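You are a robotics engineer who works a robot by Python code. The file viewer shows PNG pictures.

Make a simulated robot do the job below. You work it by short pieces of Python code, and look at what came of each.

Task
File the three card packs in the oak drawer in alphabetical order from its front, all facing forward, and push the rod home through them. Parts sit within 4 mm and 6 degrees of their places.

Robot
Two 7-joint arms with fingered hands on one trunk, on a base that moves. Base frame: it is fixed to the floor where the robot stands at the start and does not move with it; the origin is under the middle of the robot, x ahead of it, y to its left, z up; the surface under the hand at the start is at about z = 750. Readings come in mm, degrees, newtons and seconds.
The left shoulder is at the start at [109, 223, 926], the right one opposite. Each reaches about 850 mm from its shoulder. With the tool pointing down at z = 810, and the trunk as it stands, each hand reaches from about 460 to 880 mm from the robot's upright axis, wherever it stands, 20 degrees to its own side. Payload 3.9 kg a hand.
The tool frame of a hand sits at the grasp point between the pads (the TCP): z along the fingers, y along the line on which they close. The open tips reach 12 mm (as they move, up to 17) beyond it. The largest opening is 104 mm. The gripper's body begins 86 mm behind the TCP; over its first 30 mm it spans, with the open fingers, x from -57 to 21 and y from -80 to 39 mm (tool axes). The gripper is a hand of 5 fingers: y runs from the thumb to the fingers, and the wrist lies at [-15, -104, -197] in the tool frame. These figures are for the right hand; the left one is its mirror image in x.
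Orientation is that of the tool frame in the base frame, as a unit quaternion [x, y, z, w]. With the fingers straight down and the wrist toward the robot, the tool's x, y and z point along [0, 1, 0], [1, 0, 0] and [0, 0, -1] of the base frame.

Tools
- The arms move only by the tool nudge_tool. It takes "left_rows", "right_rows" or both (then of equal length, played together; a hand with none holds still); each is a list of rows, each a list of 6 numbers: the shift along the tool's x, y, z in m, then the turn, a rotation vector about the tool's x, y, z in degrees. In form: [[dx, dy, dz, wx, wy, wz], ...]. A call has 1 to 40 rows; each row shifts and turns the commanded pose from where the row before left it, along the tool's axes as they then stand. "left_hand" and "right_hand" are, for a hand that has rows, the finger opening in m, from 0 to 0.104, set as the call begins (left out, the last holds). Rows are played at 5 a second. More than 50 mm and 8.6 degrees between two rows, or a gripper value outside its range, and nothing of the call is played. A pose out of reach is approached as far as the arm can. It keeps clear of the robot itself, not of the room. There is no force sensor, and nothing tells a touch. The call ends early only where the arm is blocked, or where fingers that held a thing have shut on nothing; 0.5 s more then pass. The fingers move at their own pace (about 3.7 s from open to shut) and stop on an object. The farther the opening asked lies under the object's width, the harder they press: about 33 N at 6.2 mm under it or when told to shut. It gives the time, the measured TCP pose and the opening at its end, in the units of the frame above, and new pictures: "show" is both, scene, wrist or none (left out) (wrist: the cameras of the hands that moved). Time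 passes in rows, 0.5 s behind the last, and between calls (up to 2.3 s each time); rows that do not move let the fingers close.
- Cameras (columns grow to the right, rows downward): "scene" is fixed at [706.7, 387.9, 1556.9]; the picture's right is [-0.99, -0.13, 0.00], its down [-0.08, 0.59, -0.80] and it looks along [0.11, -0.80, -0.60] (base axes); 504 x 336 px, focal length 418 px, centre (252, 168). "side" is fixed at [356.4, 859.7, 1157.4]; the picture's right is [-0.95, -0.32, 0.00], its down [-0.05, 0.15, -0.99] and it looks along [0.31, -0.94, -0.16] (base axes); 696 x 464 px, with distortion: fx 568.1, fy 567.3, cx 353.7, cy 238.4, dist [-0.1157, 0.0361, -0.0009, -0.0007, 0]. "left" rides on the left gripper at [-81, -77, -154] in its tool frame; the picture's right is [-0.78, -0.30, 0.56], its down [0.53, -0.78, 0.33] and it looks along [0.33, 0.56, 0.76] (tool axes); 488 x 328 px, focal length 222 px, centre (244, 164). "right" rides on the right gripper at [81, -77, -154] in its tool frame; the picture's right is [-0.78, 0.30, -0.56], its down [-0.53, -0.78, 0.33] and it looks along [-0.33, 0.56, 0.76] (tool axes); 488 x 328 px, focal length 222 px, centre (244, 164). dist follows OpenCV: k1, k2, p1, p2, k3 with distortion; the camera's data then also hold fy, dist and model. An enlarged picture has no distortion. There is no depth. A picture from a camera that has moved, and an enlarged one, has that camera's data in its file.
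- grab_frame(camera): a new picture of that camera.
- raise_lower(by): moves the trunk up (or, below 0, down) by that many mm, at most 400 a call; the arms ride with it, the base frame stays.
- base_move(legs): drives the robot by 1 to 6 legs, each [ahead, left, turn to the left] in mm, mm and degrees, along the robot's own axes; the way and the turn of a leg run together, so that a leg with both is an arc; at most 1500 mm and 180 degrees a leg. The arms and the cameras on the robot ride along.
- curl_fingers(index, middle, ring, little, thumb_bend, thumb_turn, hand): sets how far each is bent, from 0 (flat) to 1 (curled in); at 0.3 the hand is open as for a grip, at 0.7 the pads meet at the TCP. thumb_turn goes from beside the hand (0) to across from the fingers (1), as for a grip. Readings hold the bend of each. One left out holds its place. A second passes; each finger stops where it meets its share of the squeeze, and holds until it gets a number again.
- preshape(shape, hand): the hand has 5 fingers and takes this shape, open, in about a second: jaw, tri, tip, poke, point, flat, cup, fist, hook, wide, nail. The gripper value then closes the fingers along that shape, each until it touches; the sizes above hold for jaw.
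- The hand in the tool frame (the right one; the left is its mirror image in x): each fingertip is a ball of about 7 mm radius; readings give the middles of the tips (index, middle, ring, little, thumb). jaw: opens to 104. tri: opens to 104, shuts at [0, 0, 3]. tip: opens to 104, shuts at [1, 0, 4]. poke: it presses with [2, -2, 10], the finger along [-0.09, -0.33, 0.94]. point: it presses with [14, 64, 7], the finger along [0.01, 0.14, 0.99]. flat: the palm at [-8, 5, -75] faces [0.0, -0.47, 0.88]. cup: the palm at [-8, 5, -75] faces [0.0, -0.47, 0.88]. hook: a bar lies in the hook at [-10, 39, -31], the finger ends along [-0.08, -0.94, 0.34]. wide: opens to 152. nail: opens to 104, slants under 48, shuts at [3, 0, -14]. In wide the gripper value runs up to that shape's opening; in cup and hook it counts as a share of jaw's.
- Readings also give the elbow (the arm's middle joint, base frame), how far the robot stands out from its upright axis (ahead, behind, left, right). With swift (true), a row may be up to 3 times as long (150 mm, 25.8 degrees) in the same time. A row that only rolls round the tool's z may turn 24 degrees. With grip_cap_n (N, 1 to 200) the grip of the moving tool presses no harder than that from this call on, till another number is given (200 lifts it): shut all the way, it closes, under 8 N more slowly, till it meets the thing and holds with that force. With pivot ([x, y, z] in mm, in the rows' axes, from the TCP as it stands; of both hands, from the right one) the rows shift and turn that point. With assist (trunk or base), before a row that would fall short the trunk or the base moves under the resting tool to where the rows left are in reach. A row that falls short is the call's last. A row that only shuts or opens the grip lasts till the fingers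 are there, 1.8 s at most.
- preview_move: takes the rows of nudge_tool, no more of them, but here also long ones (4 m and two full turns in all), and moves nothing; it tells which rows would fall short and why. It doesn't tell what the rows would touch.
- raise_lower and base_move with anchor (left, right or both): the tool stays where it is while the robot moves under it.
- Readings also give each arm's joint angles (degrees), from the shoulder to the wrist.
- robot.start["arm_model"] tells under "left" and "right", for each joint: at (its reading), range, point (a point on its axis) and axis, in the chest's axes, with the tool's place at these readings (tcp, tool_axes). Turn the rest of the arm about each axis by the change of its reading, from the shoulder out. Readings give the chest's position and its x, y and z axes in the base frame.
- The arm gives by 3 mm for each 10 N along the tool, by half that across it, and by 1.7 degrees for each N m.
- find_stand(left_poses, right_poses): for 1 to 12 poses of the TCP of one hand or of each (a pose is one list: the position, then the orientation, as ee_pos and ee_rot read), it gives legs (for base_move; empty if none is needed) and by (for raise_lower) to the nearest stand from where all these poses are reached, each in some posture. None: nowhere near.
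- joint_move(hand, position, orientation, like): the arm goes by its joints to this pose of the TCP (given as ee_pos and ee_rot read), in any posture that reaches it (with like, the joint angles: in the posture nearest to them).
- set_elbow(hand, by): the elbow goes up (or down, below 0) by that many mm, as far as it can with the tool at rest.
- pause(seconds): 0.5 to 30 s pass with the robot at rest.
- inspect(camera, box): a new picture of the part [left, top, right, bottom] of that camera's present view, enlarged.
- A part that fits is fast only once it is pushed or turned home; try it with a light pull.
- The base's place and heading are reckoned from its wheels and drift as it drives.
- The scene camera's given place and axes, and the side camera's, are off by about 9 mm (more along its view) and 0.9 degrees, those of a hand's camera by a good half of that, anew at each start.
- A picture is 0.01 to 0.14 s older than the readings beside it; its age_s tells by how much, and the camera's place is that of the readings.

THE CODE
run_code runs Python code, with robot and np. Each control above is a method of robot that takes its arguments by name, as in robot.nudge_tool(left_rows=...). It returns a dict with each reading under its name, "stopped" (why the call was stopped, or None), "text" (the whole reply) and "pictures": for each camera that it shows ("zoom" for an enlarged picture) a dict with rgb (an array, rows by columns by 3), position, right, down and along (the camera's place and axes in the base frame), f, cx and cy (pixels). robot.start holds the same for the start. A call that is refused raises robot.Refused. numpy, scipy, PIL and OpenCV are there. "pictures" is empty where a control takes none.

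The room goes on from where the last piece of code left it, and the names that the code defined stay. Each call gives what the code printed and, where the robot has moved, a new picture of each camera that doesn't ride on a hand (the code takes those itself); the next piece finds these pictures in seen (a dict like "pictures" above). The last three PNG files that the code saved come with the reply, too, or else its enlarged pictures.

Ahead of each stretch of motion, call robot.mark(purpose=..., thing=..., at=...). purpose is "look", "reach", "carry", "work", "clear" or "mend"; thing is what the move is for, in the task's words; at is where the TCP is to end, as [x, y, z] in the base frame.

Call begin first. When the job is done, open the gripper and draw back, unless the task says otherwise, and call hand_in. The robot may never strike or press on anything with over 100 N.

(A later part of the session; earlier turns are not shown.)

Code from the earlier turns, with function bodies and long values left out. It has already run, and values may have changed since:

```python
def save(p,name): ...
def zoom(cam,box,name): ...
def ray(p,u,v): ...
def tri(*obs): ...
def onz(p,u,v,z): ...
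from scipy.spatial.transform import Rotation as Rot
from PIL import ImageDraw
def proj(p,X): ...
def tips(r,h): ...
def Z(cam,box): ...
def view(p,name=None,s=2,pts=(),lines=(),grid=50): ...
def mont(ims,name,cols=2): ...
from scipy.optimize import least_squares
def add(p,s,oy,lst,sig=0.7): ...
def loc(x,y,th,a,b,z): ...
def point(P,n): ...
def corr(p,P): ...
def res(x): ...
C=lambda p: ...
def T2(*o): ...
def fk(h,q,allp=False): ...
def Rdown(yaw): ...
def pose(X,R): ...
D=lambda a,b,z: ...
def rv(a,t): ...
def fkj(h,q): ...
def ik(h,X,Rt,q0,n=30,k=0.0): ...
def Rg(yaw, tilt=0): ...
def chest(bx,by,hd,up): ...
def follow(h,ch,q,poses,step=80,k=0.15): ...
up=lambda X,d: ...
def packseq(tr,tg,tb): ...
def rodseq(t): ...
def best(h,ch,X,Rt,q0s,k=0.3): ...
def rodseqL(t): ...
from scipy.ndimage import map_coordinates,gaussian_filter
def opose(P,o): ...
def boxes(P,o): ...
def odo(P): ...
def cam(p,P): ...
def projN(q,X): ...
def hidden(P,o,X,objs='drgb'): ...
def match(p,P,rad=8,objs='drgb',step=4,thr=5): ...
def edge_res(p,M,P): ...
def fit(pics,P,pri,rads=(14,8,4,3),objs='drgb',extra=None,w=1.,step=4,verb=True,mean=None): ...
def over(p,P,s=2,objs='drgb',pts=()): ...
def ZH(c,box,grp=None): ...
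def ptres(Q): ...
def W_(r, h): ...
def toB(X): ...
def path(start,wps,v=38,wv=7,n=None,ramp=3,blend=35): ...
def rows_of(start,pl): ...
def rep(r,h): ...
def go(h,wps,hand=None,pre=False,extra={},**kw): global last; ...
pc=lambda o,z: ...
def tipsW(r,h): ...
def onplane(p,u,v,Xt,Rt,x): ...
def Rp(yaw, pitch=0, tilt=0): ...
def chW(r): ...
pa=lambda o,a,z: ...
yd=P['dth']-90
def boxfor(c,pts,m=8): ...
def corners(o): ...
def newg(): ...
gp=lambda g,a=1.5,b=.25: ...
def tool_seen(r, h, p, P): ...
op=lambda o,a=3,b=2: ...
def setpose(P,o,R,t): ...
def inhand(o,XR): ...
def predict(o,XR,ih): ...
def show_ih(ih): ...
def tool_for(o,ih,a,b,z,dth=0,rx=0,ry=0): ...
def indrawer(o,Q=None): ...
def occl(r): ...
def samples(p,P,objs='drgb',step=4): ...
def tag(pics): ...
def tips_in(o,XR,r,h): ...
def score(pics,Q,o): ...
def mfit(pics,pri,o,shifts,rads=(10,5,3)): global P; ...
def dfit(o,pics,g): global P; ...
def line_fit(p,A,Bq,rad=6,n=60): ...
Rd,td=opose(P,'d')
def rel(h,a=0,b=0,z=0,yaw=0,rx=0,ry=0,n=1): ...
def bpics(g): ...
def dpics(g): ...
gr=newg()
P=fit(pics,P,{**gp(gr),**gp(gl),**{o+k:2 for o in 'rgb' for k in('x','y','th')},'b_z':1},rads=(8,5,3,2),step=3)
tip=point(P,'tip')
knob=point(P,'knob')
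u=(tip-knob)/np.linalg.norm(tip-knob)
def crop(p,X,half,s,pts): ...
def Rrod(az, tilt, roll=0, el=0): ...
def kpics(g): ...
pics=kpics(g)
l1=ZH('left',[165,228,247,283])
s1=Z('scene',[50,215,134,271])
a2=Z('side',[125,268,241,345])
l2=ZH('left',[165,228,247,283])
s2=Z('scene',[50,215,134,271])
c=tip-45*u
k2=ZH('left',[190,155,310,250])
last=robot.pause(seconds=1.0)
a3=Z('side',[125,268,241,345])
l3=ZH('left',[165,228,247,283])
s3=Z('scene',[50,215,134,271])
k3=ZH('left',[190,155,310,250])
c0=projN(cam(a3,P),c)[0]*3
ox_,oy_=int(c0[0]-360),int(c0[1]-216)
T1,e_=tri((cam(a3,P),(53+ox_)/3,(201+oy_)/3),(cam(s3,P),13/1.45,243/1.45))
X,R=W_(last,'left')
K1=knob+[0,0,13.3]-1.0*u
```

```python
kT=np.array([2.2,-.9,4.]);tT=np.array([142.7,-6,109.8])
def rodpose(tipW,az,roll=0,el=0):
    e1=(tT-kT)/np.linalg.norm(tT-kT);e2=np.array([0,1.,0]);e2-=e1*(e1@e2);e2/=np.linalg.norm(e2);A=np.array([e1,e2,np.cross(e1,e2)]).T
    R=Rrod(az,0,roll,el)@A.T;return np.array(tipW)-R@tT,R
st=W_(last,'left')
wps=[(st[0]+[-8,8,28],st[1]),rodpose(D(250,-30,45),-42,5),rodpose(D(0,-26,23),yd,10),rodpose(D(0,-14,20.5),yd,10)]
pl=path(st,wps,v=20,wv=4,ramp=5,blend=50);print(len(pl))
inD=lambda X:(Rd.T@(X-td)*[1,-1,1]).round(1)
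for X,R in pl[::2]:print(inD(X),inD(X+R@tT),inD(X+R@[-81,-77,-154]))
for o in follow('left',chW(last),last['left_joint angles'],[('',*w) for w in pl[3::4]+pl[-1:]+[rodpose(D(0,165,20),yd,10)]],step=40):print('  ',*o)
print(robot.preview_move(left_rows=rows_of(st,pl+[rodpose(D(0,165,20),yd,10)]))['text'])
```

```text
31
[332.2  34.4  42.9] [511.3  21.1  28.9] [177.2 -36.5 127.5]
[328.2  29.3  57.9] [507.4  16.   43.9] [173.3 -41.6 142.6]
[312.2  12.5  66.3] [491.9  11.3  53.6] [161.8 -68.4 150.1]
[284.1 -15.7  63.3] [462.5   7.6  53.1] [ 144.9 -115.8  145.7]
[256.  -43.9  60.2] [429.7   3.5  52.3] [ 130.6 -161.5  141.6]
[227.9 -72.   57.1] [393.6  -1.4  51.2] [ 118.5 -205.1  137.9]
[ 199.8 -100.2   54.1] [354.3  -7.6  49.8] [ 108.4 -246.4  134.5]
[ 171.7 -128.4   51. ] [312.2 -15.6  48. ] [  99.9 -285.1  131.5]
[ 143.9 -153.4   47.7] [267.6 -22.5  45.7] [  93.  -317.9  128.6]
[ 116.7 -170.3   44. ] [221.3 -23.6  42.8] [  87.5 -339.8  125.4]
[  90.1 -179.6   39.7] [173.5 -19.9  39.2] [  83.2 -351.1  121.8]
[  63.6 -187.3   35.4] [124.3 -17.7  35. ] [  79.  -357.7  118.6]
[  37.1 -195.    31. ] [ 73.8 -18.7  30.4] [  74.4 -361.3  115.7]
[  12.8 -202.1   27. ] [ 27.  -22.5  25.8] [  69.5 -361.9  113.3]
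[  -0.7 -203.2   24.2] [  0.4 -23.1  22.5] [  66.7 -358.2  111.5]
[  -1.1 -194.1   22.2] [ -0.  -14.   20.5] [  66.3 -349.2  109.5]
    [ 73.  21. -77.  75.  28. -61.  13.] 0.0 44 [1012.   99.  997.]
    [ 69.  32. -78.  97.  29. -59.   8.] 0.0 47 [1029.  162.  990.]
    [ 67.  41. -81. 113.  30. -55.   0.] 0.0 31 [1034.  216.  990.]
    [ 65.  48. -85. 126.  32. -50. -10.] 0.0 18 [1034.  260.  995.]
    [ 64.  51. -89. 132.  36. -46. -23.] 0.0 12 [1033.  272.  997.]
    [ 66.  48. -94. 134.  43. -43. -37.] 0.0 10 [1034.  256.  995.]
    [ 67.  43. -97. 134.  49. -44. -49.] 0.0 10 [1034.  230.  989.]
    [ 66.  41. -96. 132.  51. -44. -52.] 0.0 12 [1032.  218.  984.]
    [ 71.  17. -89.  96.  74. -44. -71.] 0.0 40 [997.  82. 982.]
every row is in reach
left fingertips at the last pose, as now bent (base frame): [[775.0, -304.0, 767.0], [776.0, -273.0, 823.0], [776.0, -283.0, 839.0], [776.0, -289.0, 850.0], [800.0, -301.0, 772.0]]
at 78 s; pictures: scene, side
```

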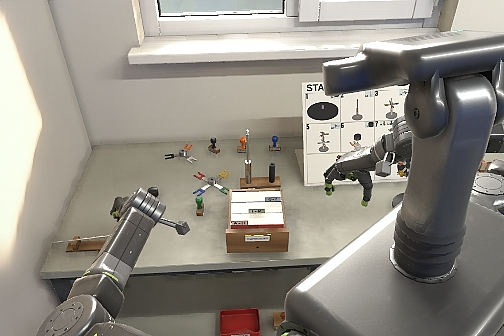

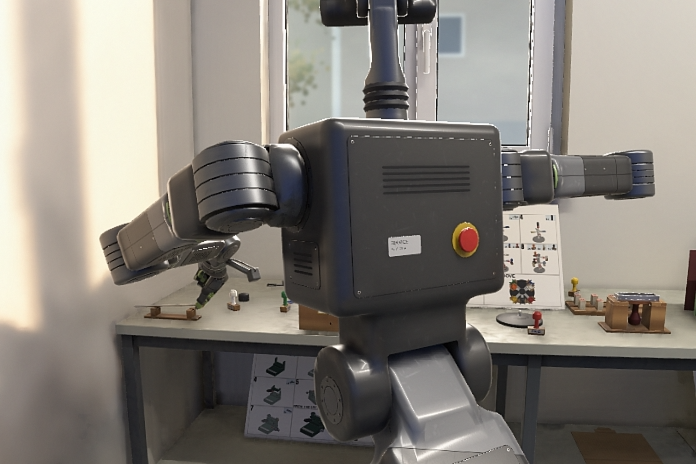

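```python
robot.mark(purpose='carry',thing='rod',at=toB(pl[-1][0]))
last=robot.nudge_tool(left_rows=rows_of(st,pl)+[[0]*6]*2);rep(last,'left')
hole=D(0,0,20.2)
def zbox(c,X,w):
    p=robot.grab_frame(camera=c)['pictures'][c];p['cam']=c;p['moved']=True;H,W=p['rgb'].shape[:2];uv=projN(cam(p,P),X)[0];h=w*H/W
    x0=np.clip(uv[0]-w/2,0,W-w);y0=np.clip(uv[1]-h/2,0,H-h);return [int(x0),int(y0),int(x0+w),int(y0+h)]
def hpics(g):return tag([ZH('left',zbox('left',hole,82),g),ZH('right',zbox('right',D(0,-25,20),100),gr),Z('scene',[216,222,300,278]),Z('side',[280,290,396,367]),ZH('left',[0,0,488,328],g),ZH('right',[0,0,260,175],gr)])
g=newg();pics=hpics(g);X,R=W_(last,'left');tw=[hole,X+R@tT,X+R@kT]
mont([over(p,P,1.5 if p['cam']!='side' else 1.07,'dr',pts=tw) for p in pics],'a.png',2)
```

```text
left t 85.7 stopped None X [ 770.8 -120.8  771.5] y [-0.979 -0.107 -0.174] z [ 0.204 -0.584 -0.786] w 15.2 
  q [76.5, 39.7, -107.4, 131.7, 47.4, -37.0, -43.7] elbow [1041.2, 193.9, 1019.9] chest [544.9, 77.4, 1115.8] 
  tips [[-0.1, 11.0, 0.9], [8.2, -2.6, -58.5], [24.6, -4.0, -66.0], [36.7, -6.7, -71.4], [-1.9, -14.2, 1.7]] [0.69, 1.0, 1.0, 1.0, 0.63, 1.0]
at 86 s; pictures: scene, side, a.png
```

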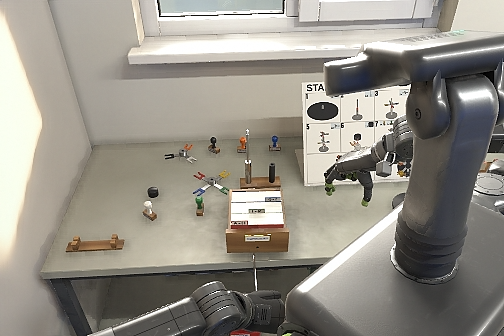

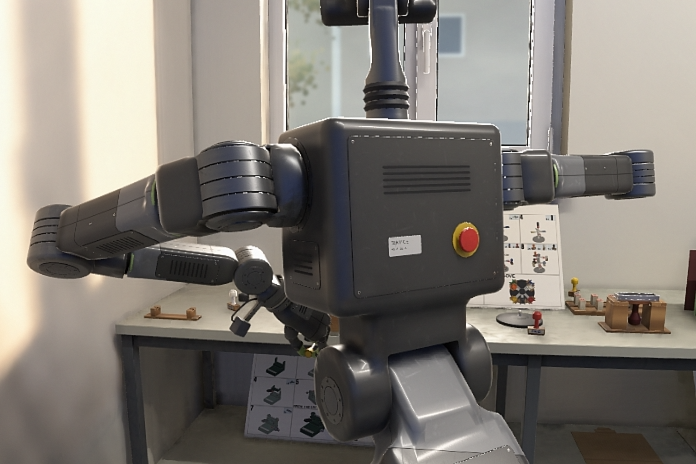

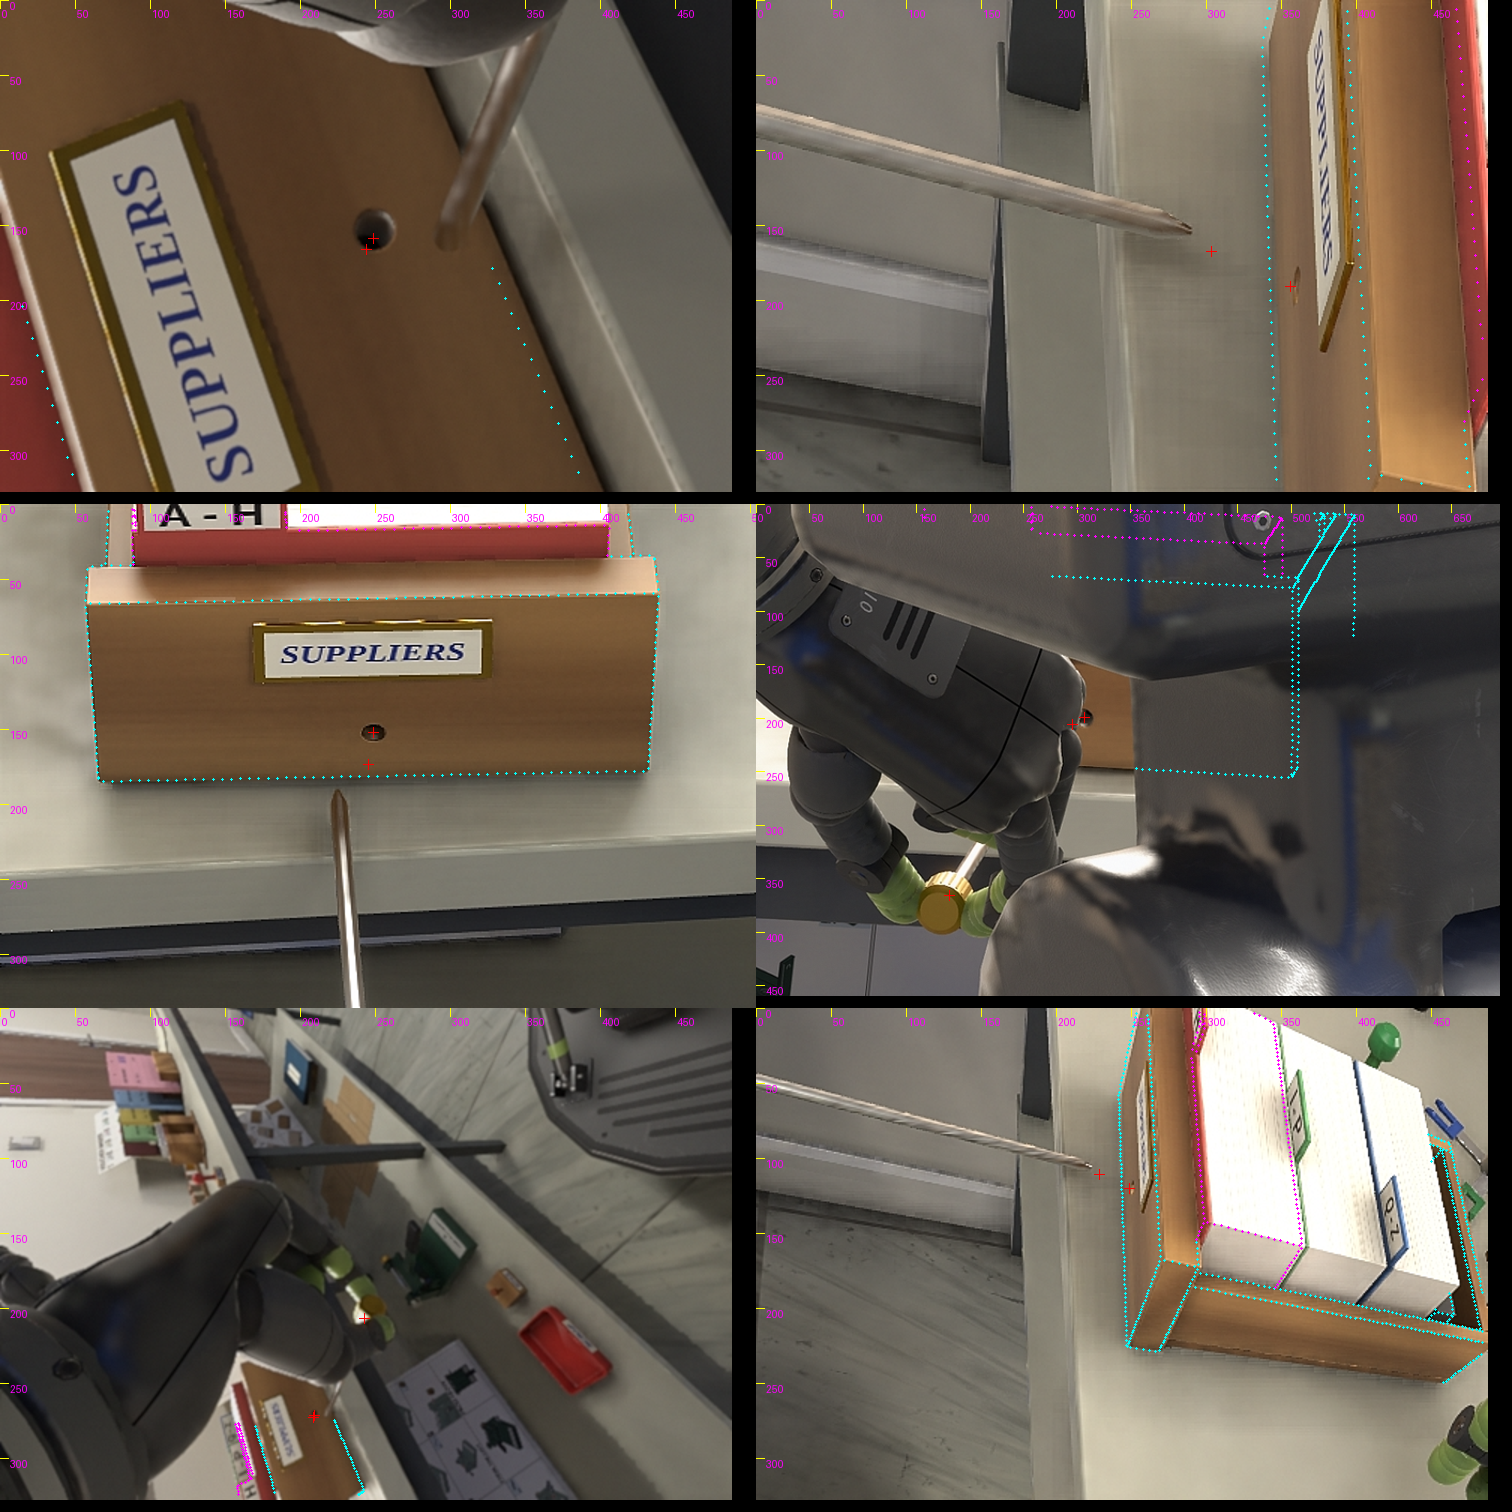

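```python
LR=175.5
def rod_pts(x):  # x: tip a,b,z, slope da/db, dz/db  (drawer axes)
    T=D(x[0],x[1],x[2]);d=Rd@np.array([x[3],-1,x[4]]);d/=np.linalg.norm(d);return T,d
def rod_sil(q,x,ss,sg):
    T,d=rod_pts(x);C_=T-ss[:,None]*d;n=np.cross(d,C_-q['position']);n/=np.linalg.norm(n,axis=1)[:,None]
    return C_+n*(sg*np.minimum(2.5,.4+ss*2.1/5))[:,None]
def rod_match(p,x,rad):
    q=cam(p,P);H,W=p['rgb'].shape[:2];s0=np.r_[np.arange(1,6,1.) if p['cam']!='left' else [],np.arange(6,162,3.)];ss=np.r_[s0,s0];sg=np.r_[np.ones(len(s0)),-np.ones(len(s0))]
    X=rod_sil(q,x,ss,sg);uv=projN(q,X);t=projN(q,rod_sil(q,x,ss-.3,sg))-uv;t/=np.linalg.norm(t,axis=1)[:,None];n=np.c_[-t[:,1],t[:,0]]
    ok=~hidden(P,q['position'],X)&(uv>4).all(1)&(uv<[W-4,H-4]).all(1);o=q['position'];S=p['occ'];d=X-o;cv=S[:,:3]-o
    tt=np.clip(d@cv.T/(d*d).sum(1)[:,None],0,1);ok&=(np.linalg.norm(tt[...,None]*d[:,None]-cv[None],axis=2)>S[:,3]*(.8 if p['cam']=='left' else 1)).all(1)
    if '_g' not in p:p['_g']=gaussian_filter(p['rgb'].astype(float),(.8,.8,0))
    s=np.arange(-rad-.5,rad+.51,.25);G=uv[:,None]+n[:,None]*s[None,:,None]-.5
    pr=np.stack([map_coordinates(p['_g'][...,ch],[G[...,1],G[...,0]],order=1,mode='nearest') for ch in range(3)],-1);gq=np.linalg.norm(pr[:,4:]-pr[:,:-4],axis=2);s=s[2:-2]
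    j=(np.sqrt(gq)*np.exp(-.5*(s/rad/1.5)**2)).argmax(1);ok&=gq[np.arange(len(j)),j]>6
    return ss[ok],sg[ok],(uv+n*s[j][:,None])[ok],n[ok]
def rod_fit(pics,x0,pts=(),rads=(4,3,2),kw=1.5):
    X,R=W_(last,'left');K=X+R@kT;x=np.array(x0,float);qs=[cam(p,P) for p in pics]
    def base(x):
        T,d=rod_pts(x);return np.concatenate([(T-LR*d-K)/kw]+[(projN(cam(p,P),T-s*d)[0]-[u_,v_])/sg for p,s,u_,v_,sg in pts]+[(x-x0)/[20,20,20,.2,.2]])
    if pts:x=least_squares(base,x).x
    for rad in rads:
        Ms=[rod_match(p,x,rad) for p in pics]
        f=lambda x:np.concatenate([base(x)]+[.6*((projN(q,rod_sil(q,x,m[0],m[1]))-m[2])*m[3]).sum(1) for q,m in zip(qs,Ms) if len(m[0])])
        x=least_squares(f,x,loss='cauchy',f_scale=.8,x_scale=[1,1,1,.01,.01]).x
    T,d=rod_pts(x);print('tip a,b,z',x[:3].round(2),'yaw %.2f rise %.2f'%tuple(np.degrees(x[3:])),'knob',inD(T-LR*d),'read',inD(K),[len(m[0]) for m in Ms],'tip in tool',(R.T@(T-X)).round(1))
    return x
def rod_show(pics,x,name='a.png'):
    ims=[]
    for p in pics:
        s=1.5 if p['cam']!='side' else 1.07;im=over(p,P,s,'d',[hole]);dr=ImageDraw.Draw(im);q=cam(p,P);s0=np.r_[0,2.5,np.arange(5,166,8.)]
        for sg in(1,-1):
            for u_,v_ in projN(q,rod_sil(q,x,s0,sg*np.ones(len(s0)))):dr.ellipse([u_*s-1.5,v_*s-1.5,u_*s+.5,v_*s+.5],fill=(0,255,0))
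        ims.append(im)
    mont(ims,name,2)
def find_hole(p,r=16):
    c=projN(cam(p,P),hole)[0];im=gaussian_filter(p['rgb'].astype(float)[...,0],1);return c
pl2=tag([ZH('left',[140,225,290,326],g)])[0]
P=fit([pics[1],pics[5]],P,gp(gr),rads=(8,4,2),step=3,verb=False)
P=fit([pics[0],pl2],P,gp(g),rads=(8,4,2),step=3,extra=lambda Q:(projN(cam(pics[0],Q),hole)[0]-[250,153.3])/.3)
x=rod_fit(pics[:3]+[pics[5]],[9,-14,10,0,0],pts=[(pics[0],4,447/1.5,238/1.5,2),(pics[1],0,436/1.5,231/1.5,1),(pics[2],0,337/1.5,285/1.5,1),(pics[3],183.7,(940-756)/1.07,(909-504)/1.07,1)])
rod_show(pics[:4]+[pl2,pics[5]],x)
```

```text
w33_0=-2.43±0.43, w33_1=3.24±0.72, w33_2=-1.62±0.40, w33_3=0.16±0.12, w33_4=0.09±0.06, w33_5=-0.24±0.06
med px [(27, 0.16), (147, 0.33)]
tip a,b,z [ 10.16 -16.14  15.22] yaw 2.66 rise -1.57 knob [   2.  -191.4   20. ] read [   1.6 -188.9   20.8] [25, 47, 55, 78] tip in tool [135.2 -13.2 114.1]
at 86 s; pictures: a.png
```

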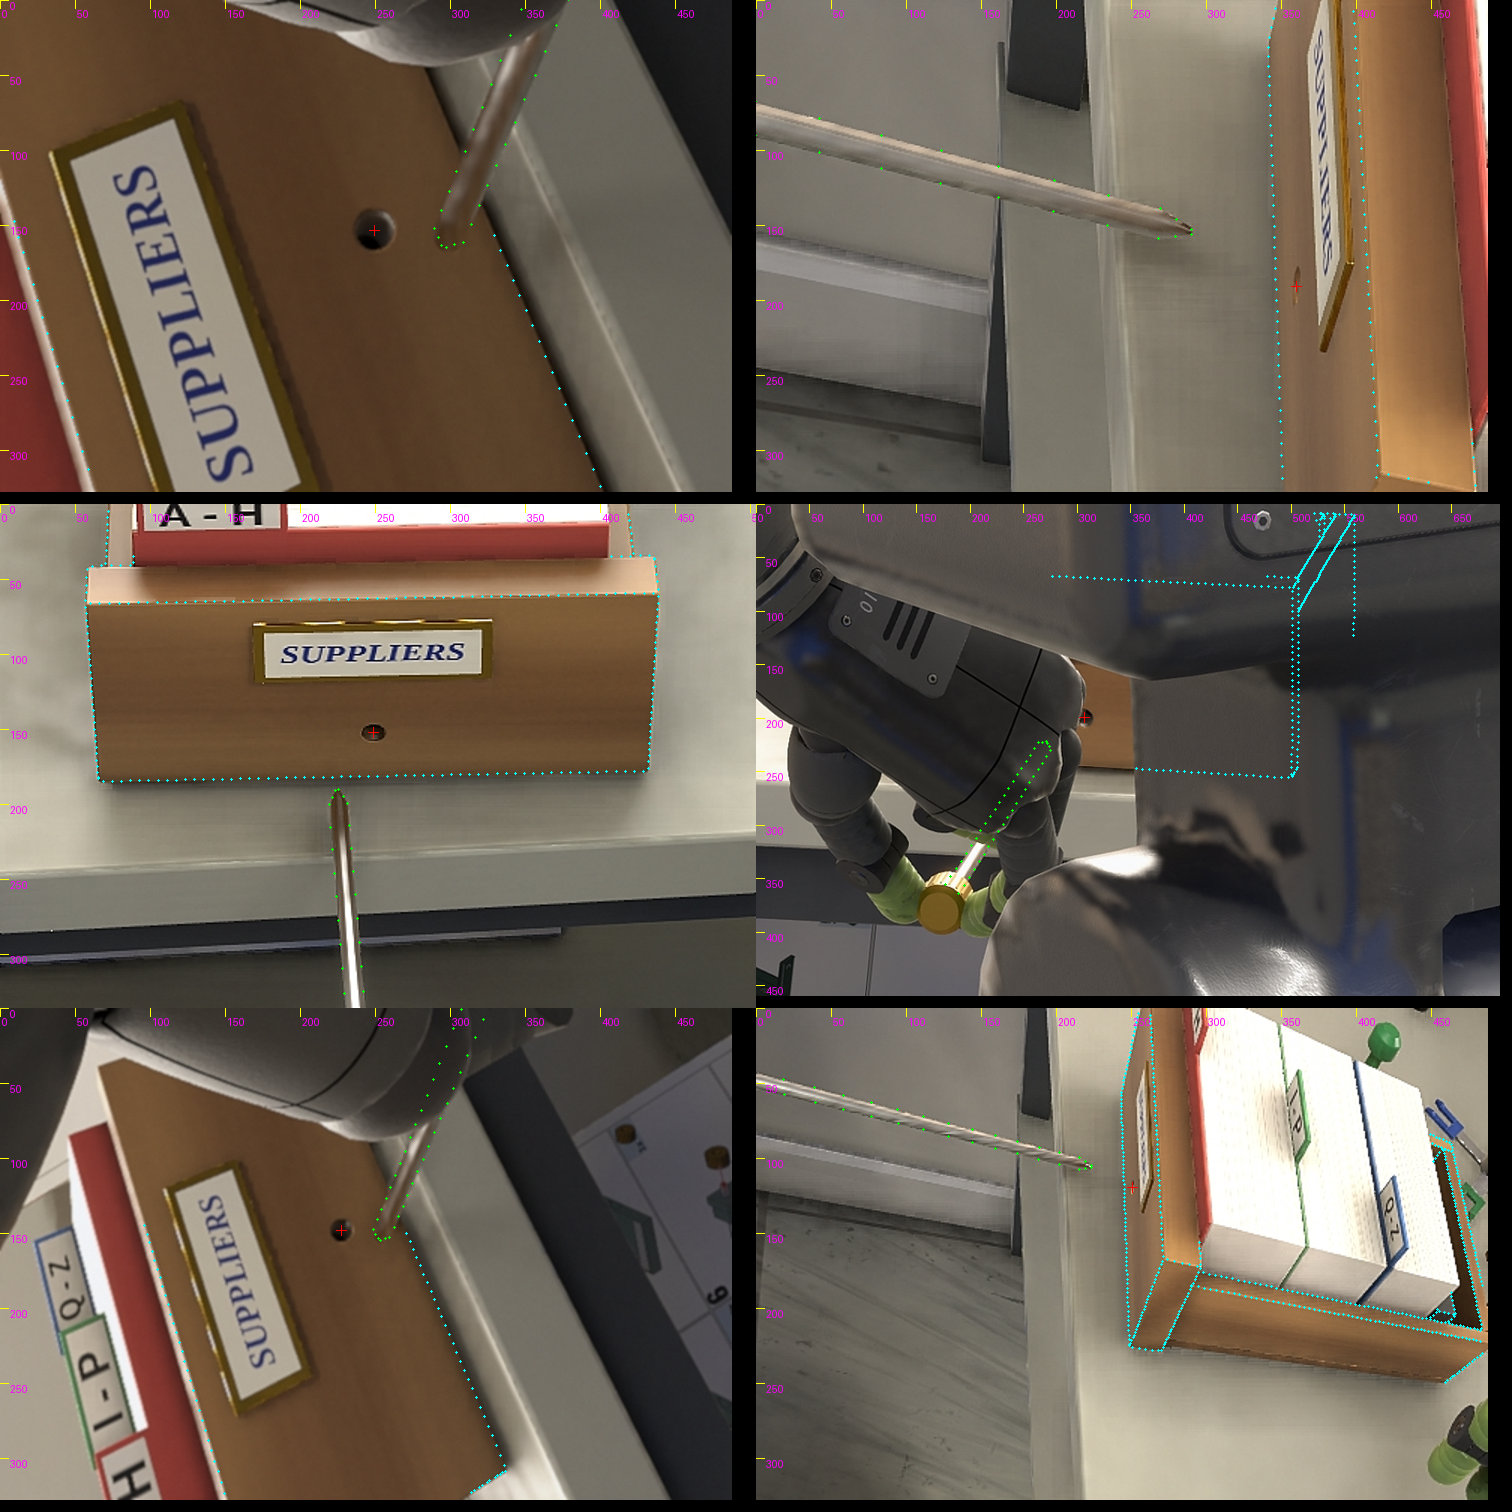

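```python
def rod_target(x,xt):
    X,R=W_(last,'left');T,d=rod_pts(x);T2_,d2=rod_pts(xt);Q=Rot.from_rotvec(np.cross(d,d2)).as_matrix();return T2_+Q@(X-T),Q@R
def rod_follow(x,r0):
    X0,R0=W_(r0,'left');X,R=W_(last,'left');T,d=rod_pts(x);T=X+R@R0.T@(T-X0);d=Rd.T@R@R0.T@d;v=Rd.T@(T-td);return np.array([v[0],-v[1],v[2],d[0]/-d[1],d[2]/-d[1]])
def hpics(g):return tag([ZH('left',zbox('left',hole,82),g),ZH('right',zbox('right',D(0,-25,20),100),gr),Z('scene',[216,222,300,278]),Z('side',[280,290,396,367]),ZH('left',[140,225,290,326],g),ZH('right',[0,0,260,175],gr)])
robot.mark(purpose='work',thing='rod',at=toB(rod_target(x,[0,165,20.2,0,0])[0]))
r0=last;st=W_(last,'left')
last=robot.nudge_tool(left_rows=rows_of(st,path(st,[rod_target(x,[0,-4,20.3,0,0])],n=6,ramp=3))+[[0]*6]*3);rep(last,'left')
x=rod_follow(x,r0);print(x)
g0=g;g=newg()
for i in range(6):P[g+str(i)]=P[g0+str(i)]
pics=hpics(g);rod_show(pics,x)
```

```text
left t 87.6 stopped None X [ 770.7 -131.9  771.3] y [-0.982 -0.07  -0.176] z [ 0.182 -0.61  -0.771] w 15.2 
  q [78.0, 38.3, -108.4, 129.7, 49.8, -34.4, -47.3] elbow [1038.7, 182.4, 1029.0] chest [544.9, 77.4, 1115.8] 
  tips [[-0.1, 11.0, 0.9], [8.2, -2.6, -58.5], [24.6, -4.0, -66.0], [36.7, -6.7, -71.4], [-1.9, -14.2, 1.7]] [0.69, 1.0, 1.0, 1.0, 0.63, 1.0]
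[ 1.18228908 -4.7858575  19.33333999  0.00466716 -0.00310323]
at 88 s; pictures: scene, side, a.png
```

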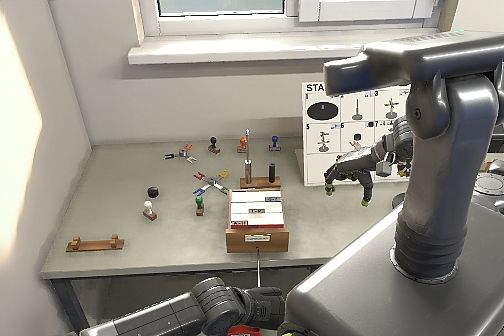

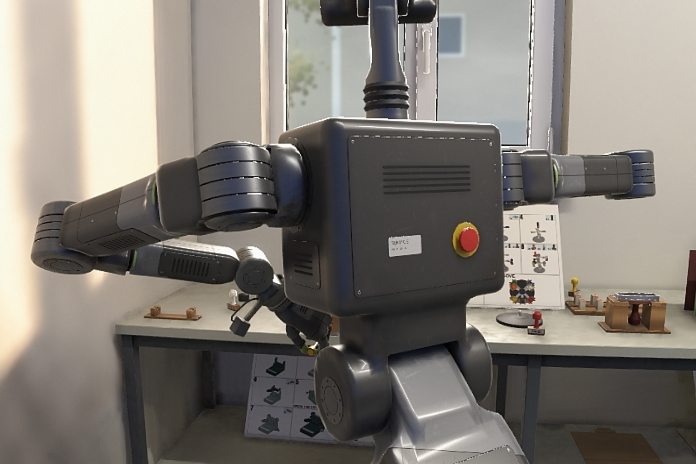

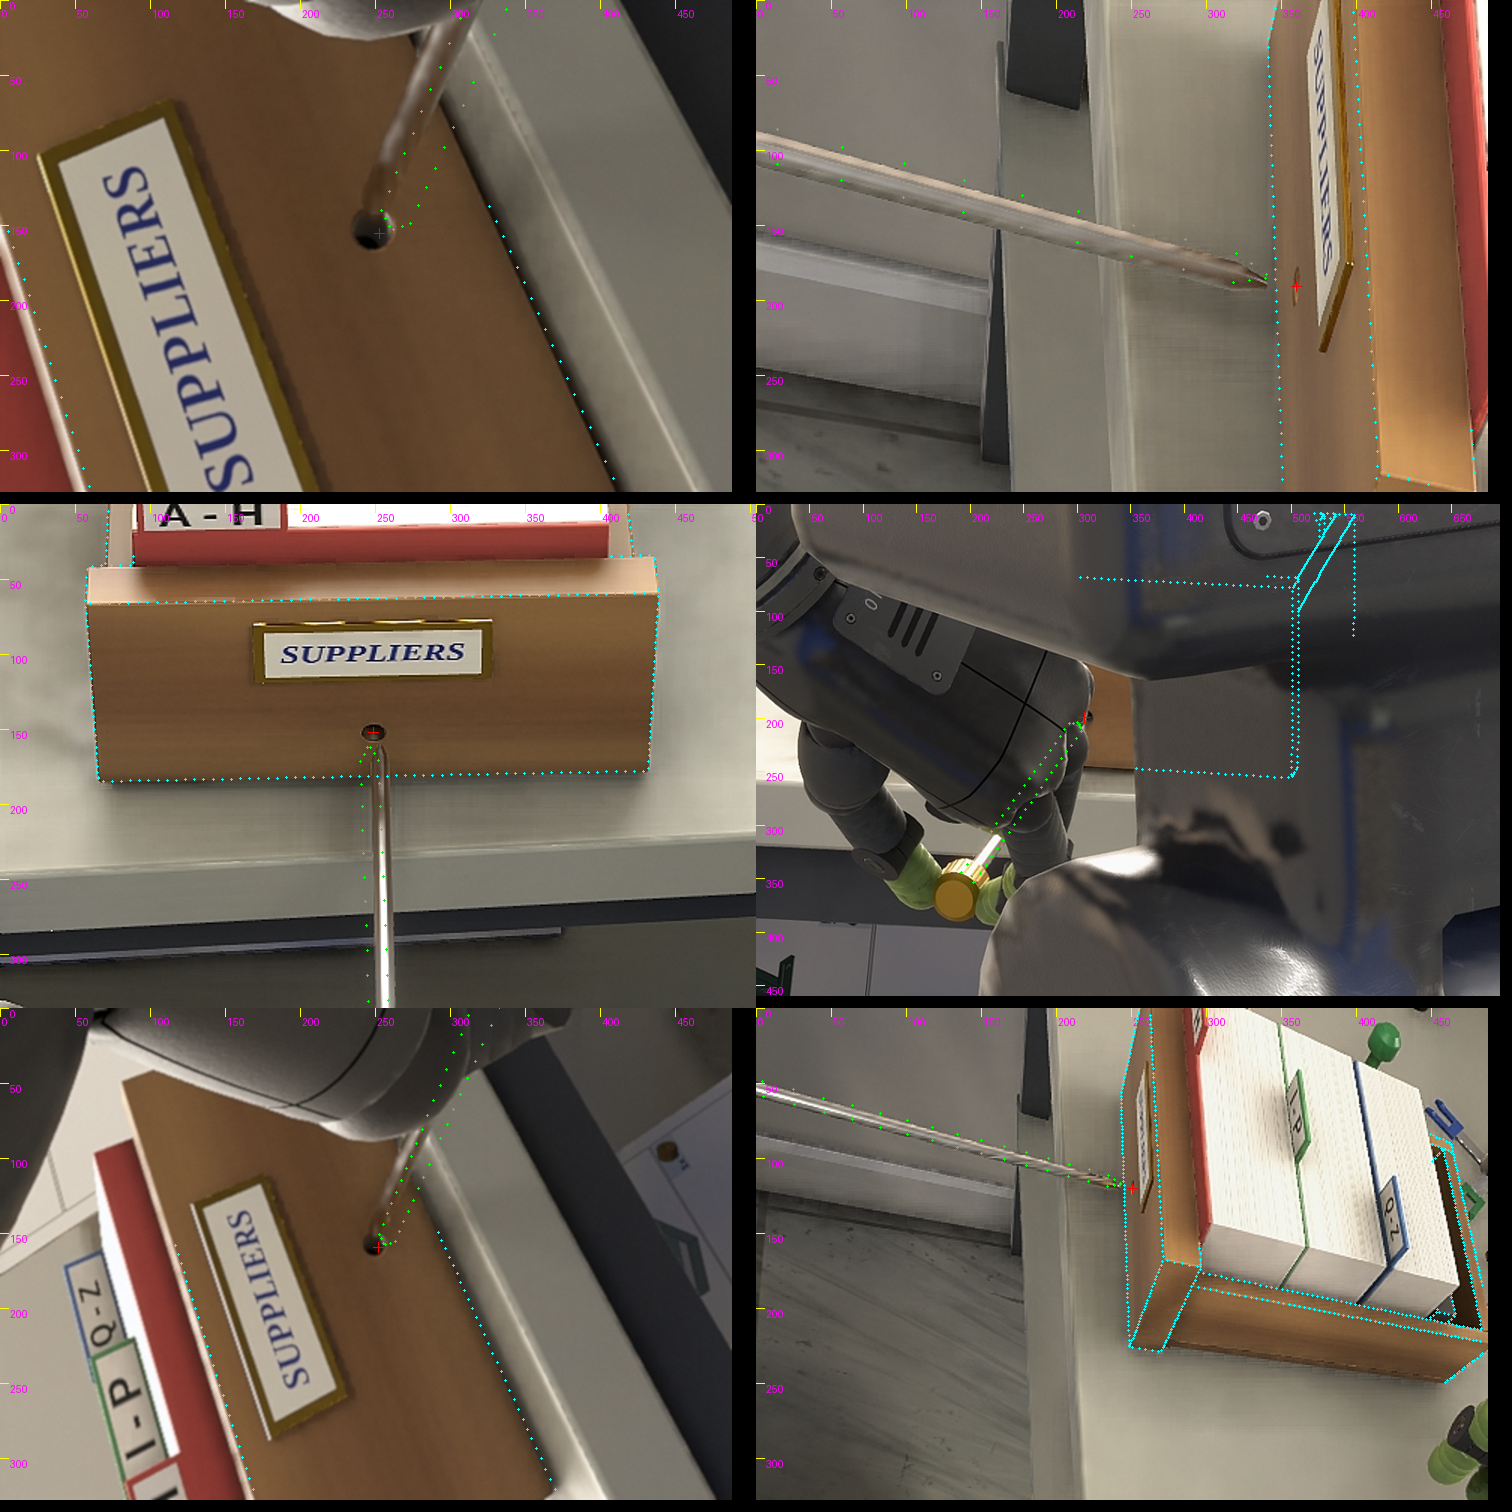

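```python
P=fit([pics[0],pics[4]],P,gp(g),rads=(6,4,2),step=3,extra=lambda Q:(projN(cam(pics[0],Q),hole)[0]-[374/1.5,229/1.5])/.3)
x=rod_fit(pics[:3]+[pics[5]],x,pts=[(pics[1],0,(1268-756)/1.5,285/1.5,.7),(pics[2],0,379/1.5,(744-504)/1.5,.7),(pics[0],30,412/1.5,118/1.5,3),(pics[3],183.7,(956-756)/1.07,(898-504)/1.07,1)],rads=(3,2))
rod_show(pics[:4],x)
```

```text
w34_0=-1.65±0.38, w34_1=4.47±0.66, w34_2=-2.39±0.39, w34_3=0.28±0.12, w34_4=0.15±0.05, w34_5=-0.21±0.06
med px [(29, 0.18), (151, 0.32)]
tip a,b,z [-1.47 -5.51 20.37] yaw -0.39 rise 0.01 knob [  -0.3 -181.    20.3] read [  -0.1 -177.9   20.7] [10, 53, 64, 84] tip in tool [135.7 -10.7 112.6]
at 88 s; pictures: a.png
```

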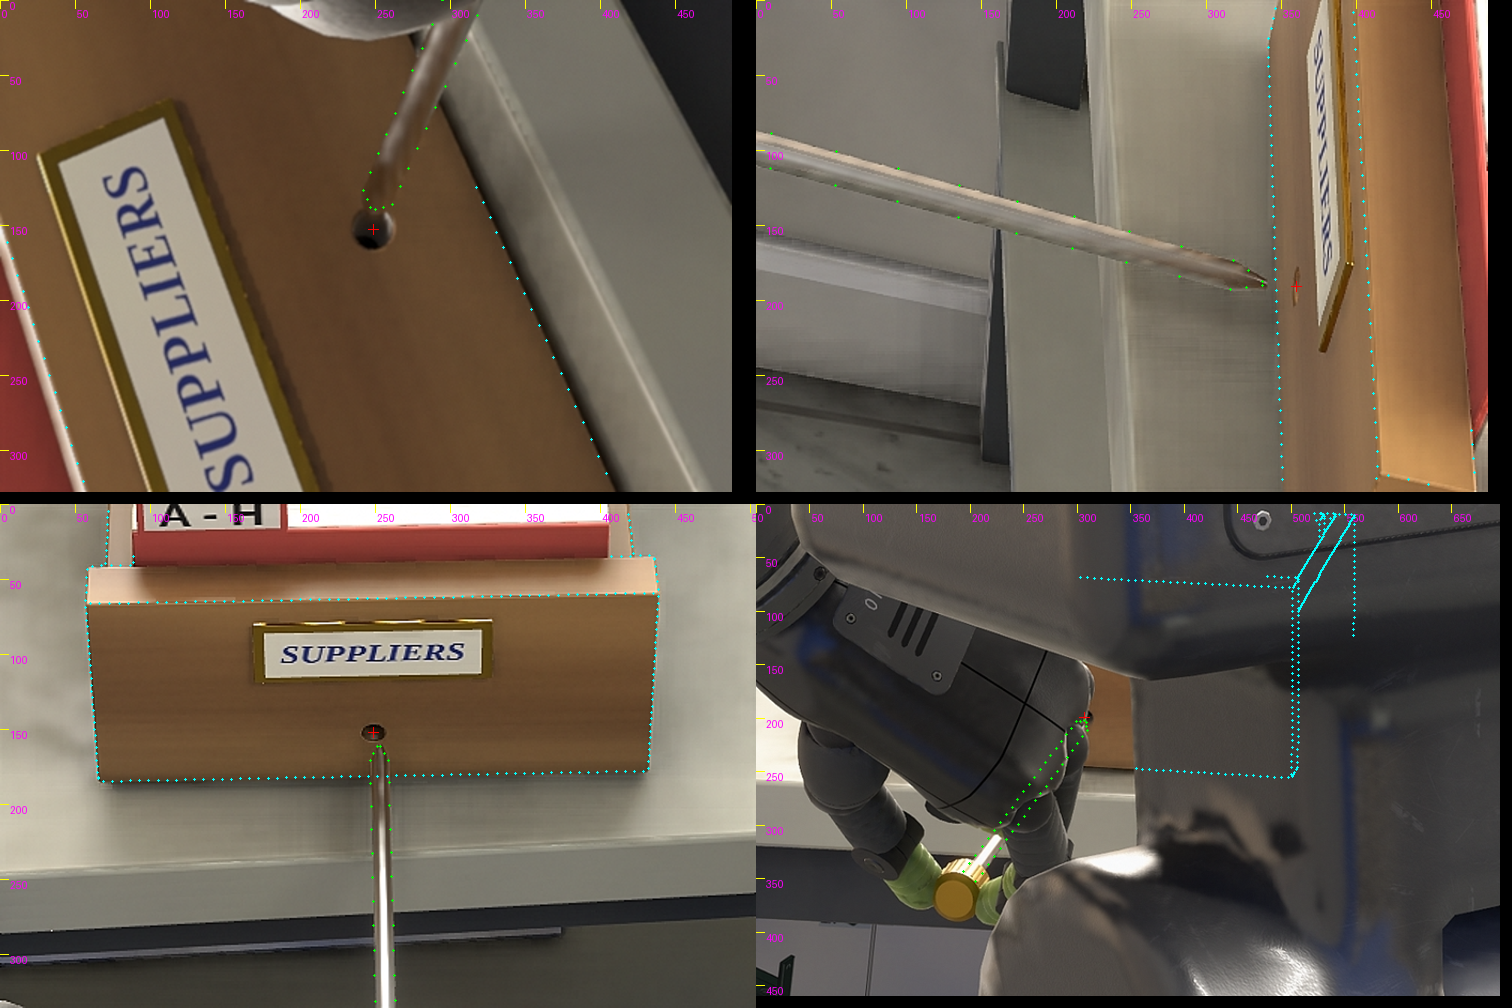

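```python
def feed(steps,zeros=0):
    global last,x
    r0=last;st=W_(last,'left');pl=[(st[0]+Rd@(np.array(s)*[1,-1,1]),st[1]) for s in steps]
    last=robot.nudge_tool(left_rows=rows_of(st,pl)+[[0]*6]*zeros);rep(last,'left');x=rod_follow(x,r0);print('expected',x.round(3))
def look():
    global g,pics
    g0=g;g=newg()
    for i in range(6):P[g+str(i)]=P[g0+str(i)]
    pics=hpics(g)
feed([(.3,.6,0),(.7,1.8,0),(1.1,3.5,0),(1.3,5.5,0),(1.3,7.5,0),(1.3,9,0),(1.3,9.8,0)],1)
look();rod_show(pics[:4],x)
```

```text
left t 89.7 stopped None X [ 772.6 -136.6  769.6] y [-0.982 -0.067 -0.177] z [ 0.181 -0.606 -0.775] w 15.8 
  q [78.8, 37.3, -108.7, 128.2, 51.8, -33.8, -48.2] elbow [1040.6, 178.5, 1029.6] chest [545.7, 78.0, 1116.1] 
  tips [[-1.8, 11.1, 1.5], [8.2, -2.6, -58.5], [24.6, -4.0, -66.0], [36.7, -6.7, -71.4], [-1.0, -13.5, 1.3]] [0.69, 1.0, 1.0, 1.0, 0.63, 1.0]
expected [-0.649 -0.642 17.542 -0.009 -0.006]
at 90 s; pictures: scene, side, a.png
```

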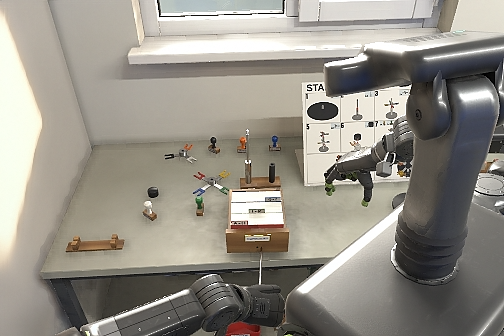

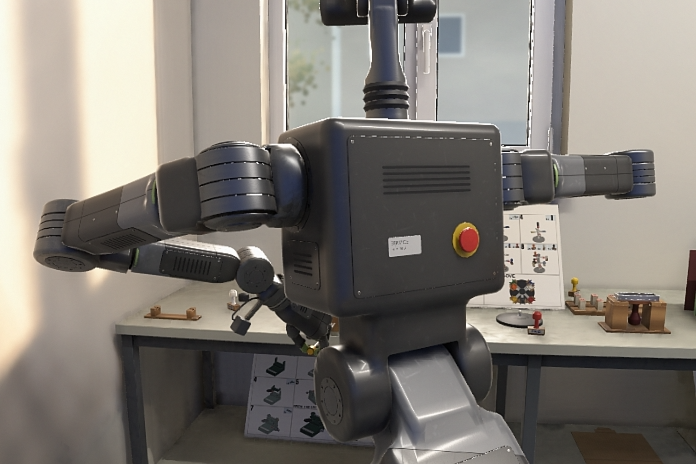

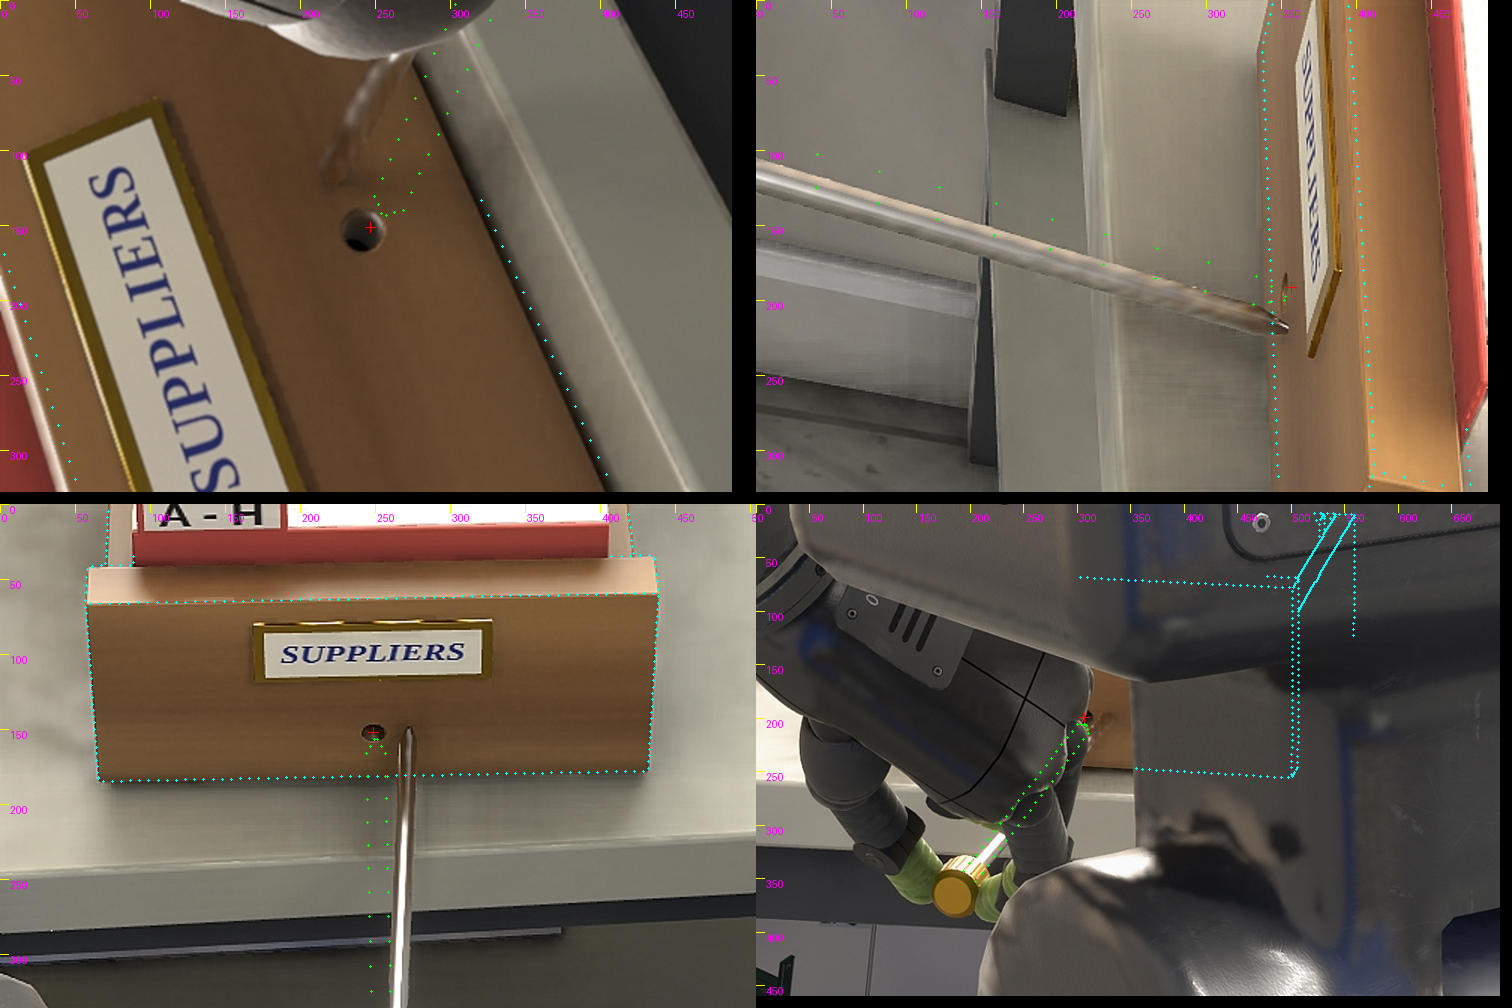

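```python
kb=ZH('left',[190,155,310,250])
robot.mark(purpose='mend',thing='rod',at=toB(W_(last,'left')[0]+Rd@[0,4,0]))
feed([(0,-2,0),(0,-5,0),(0,-7.5,0),(0,-8.5,0)],3)
look();rod_show(pics[:4],x)
mont([view(kb,s=1.5),view(ZH('left',[190,155,310,250]),s=1.5),view(k3,s=1.5)],'b.png',2)
```

```text
left t 91.6 stopped None X [ 771.4 -133.3  771.3] y [-0.981 -0.07  -0.179] z [ 0.184 -0.611 -0.77 ] w 15.2 
  q [78.3, 38.2, -108.5, 129.4, 50.3, -34.2, -47.7] elbow [1039.8, 184.0, 1028.2] chest [544.2, 77.5, 1116.1] 
  tips [[-2.6, 11.3, 3.7], [8.2, -2.6, -58.5], [24.6, -4.0, -66.0], [36.7, -6.7, -71.4], [3.1, -13.4, 2.0]] [0.69, 1.0, 1.0, 1.0, 0.64, 1.0]
expected [-1.02  -4.036 20.496 -0.007  0.001]
at 92 s; pictures: scene, side, a.png, b.png
```

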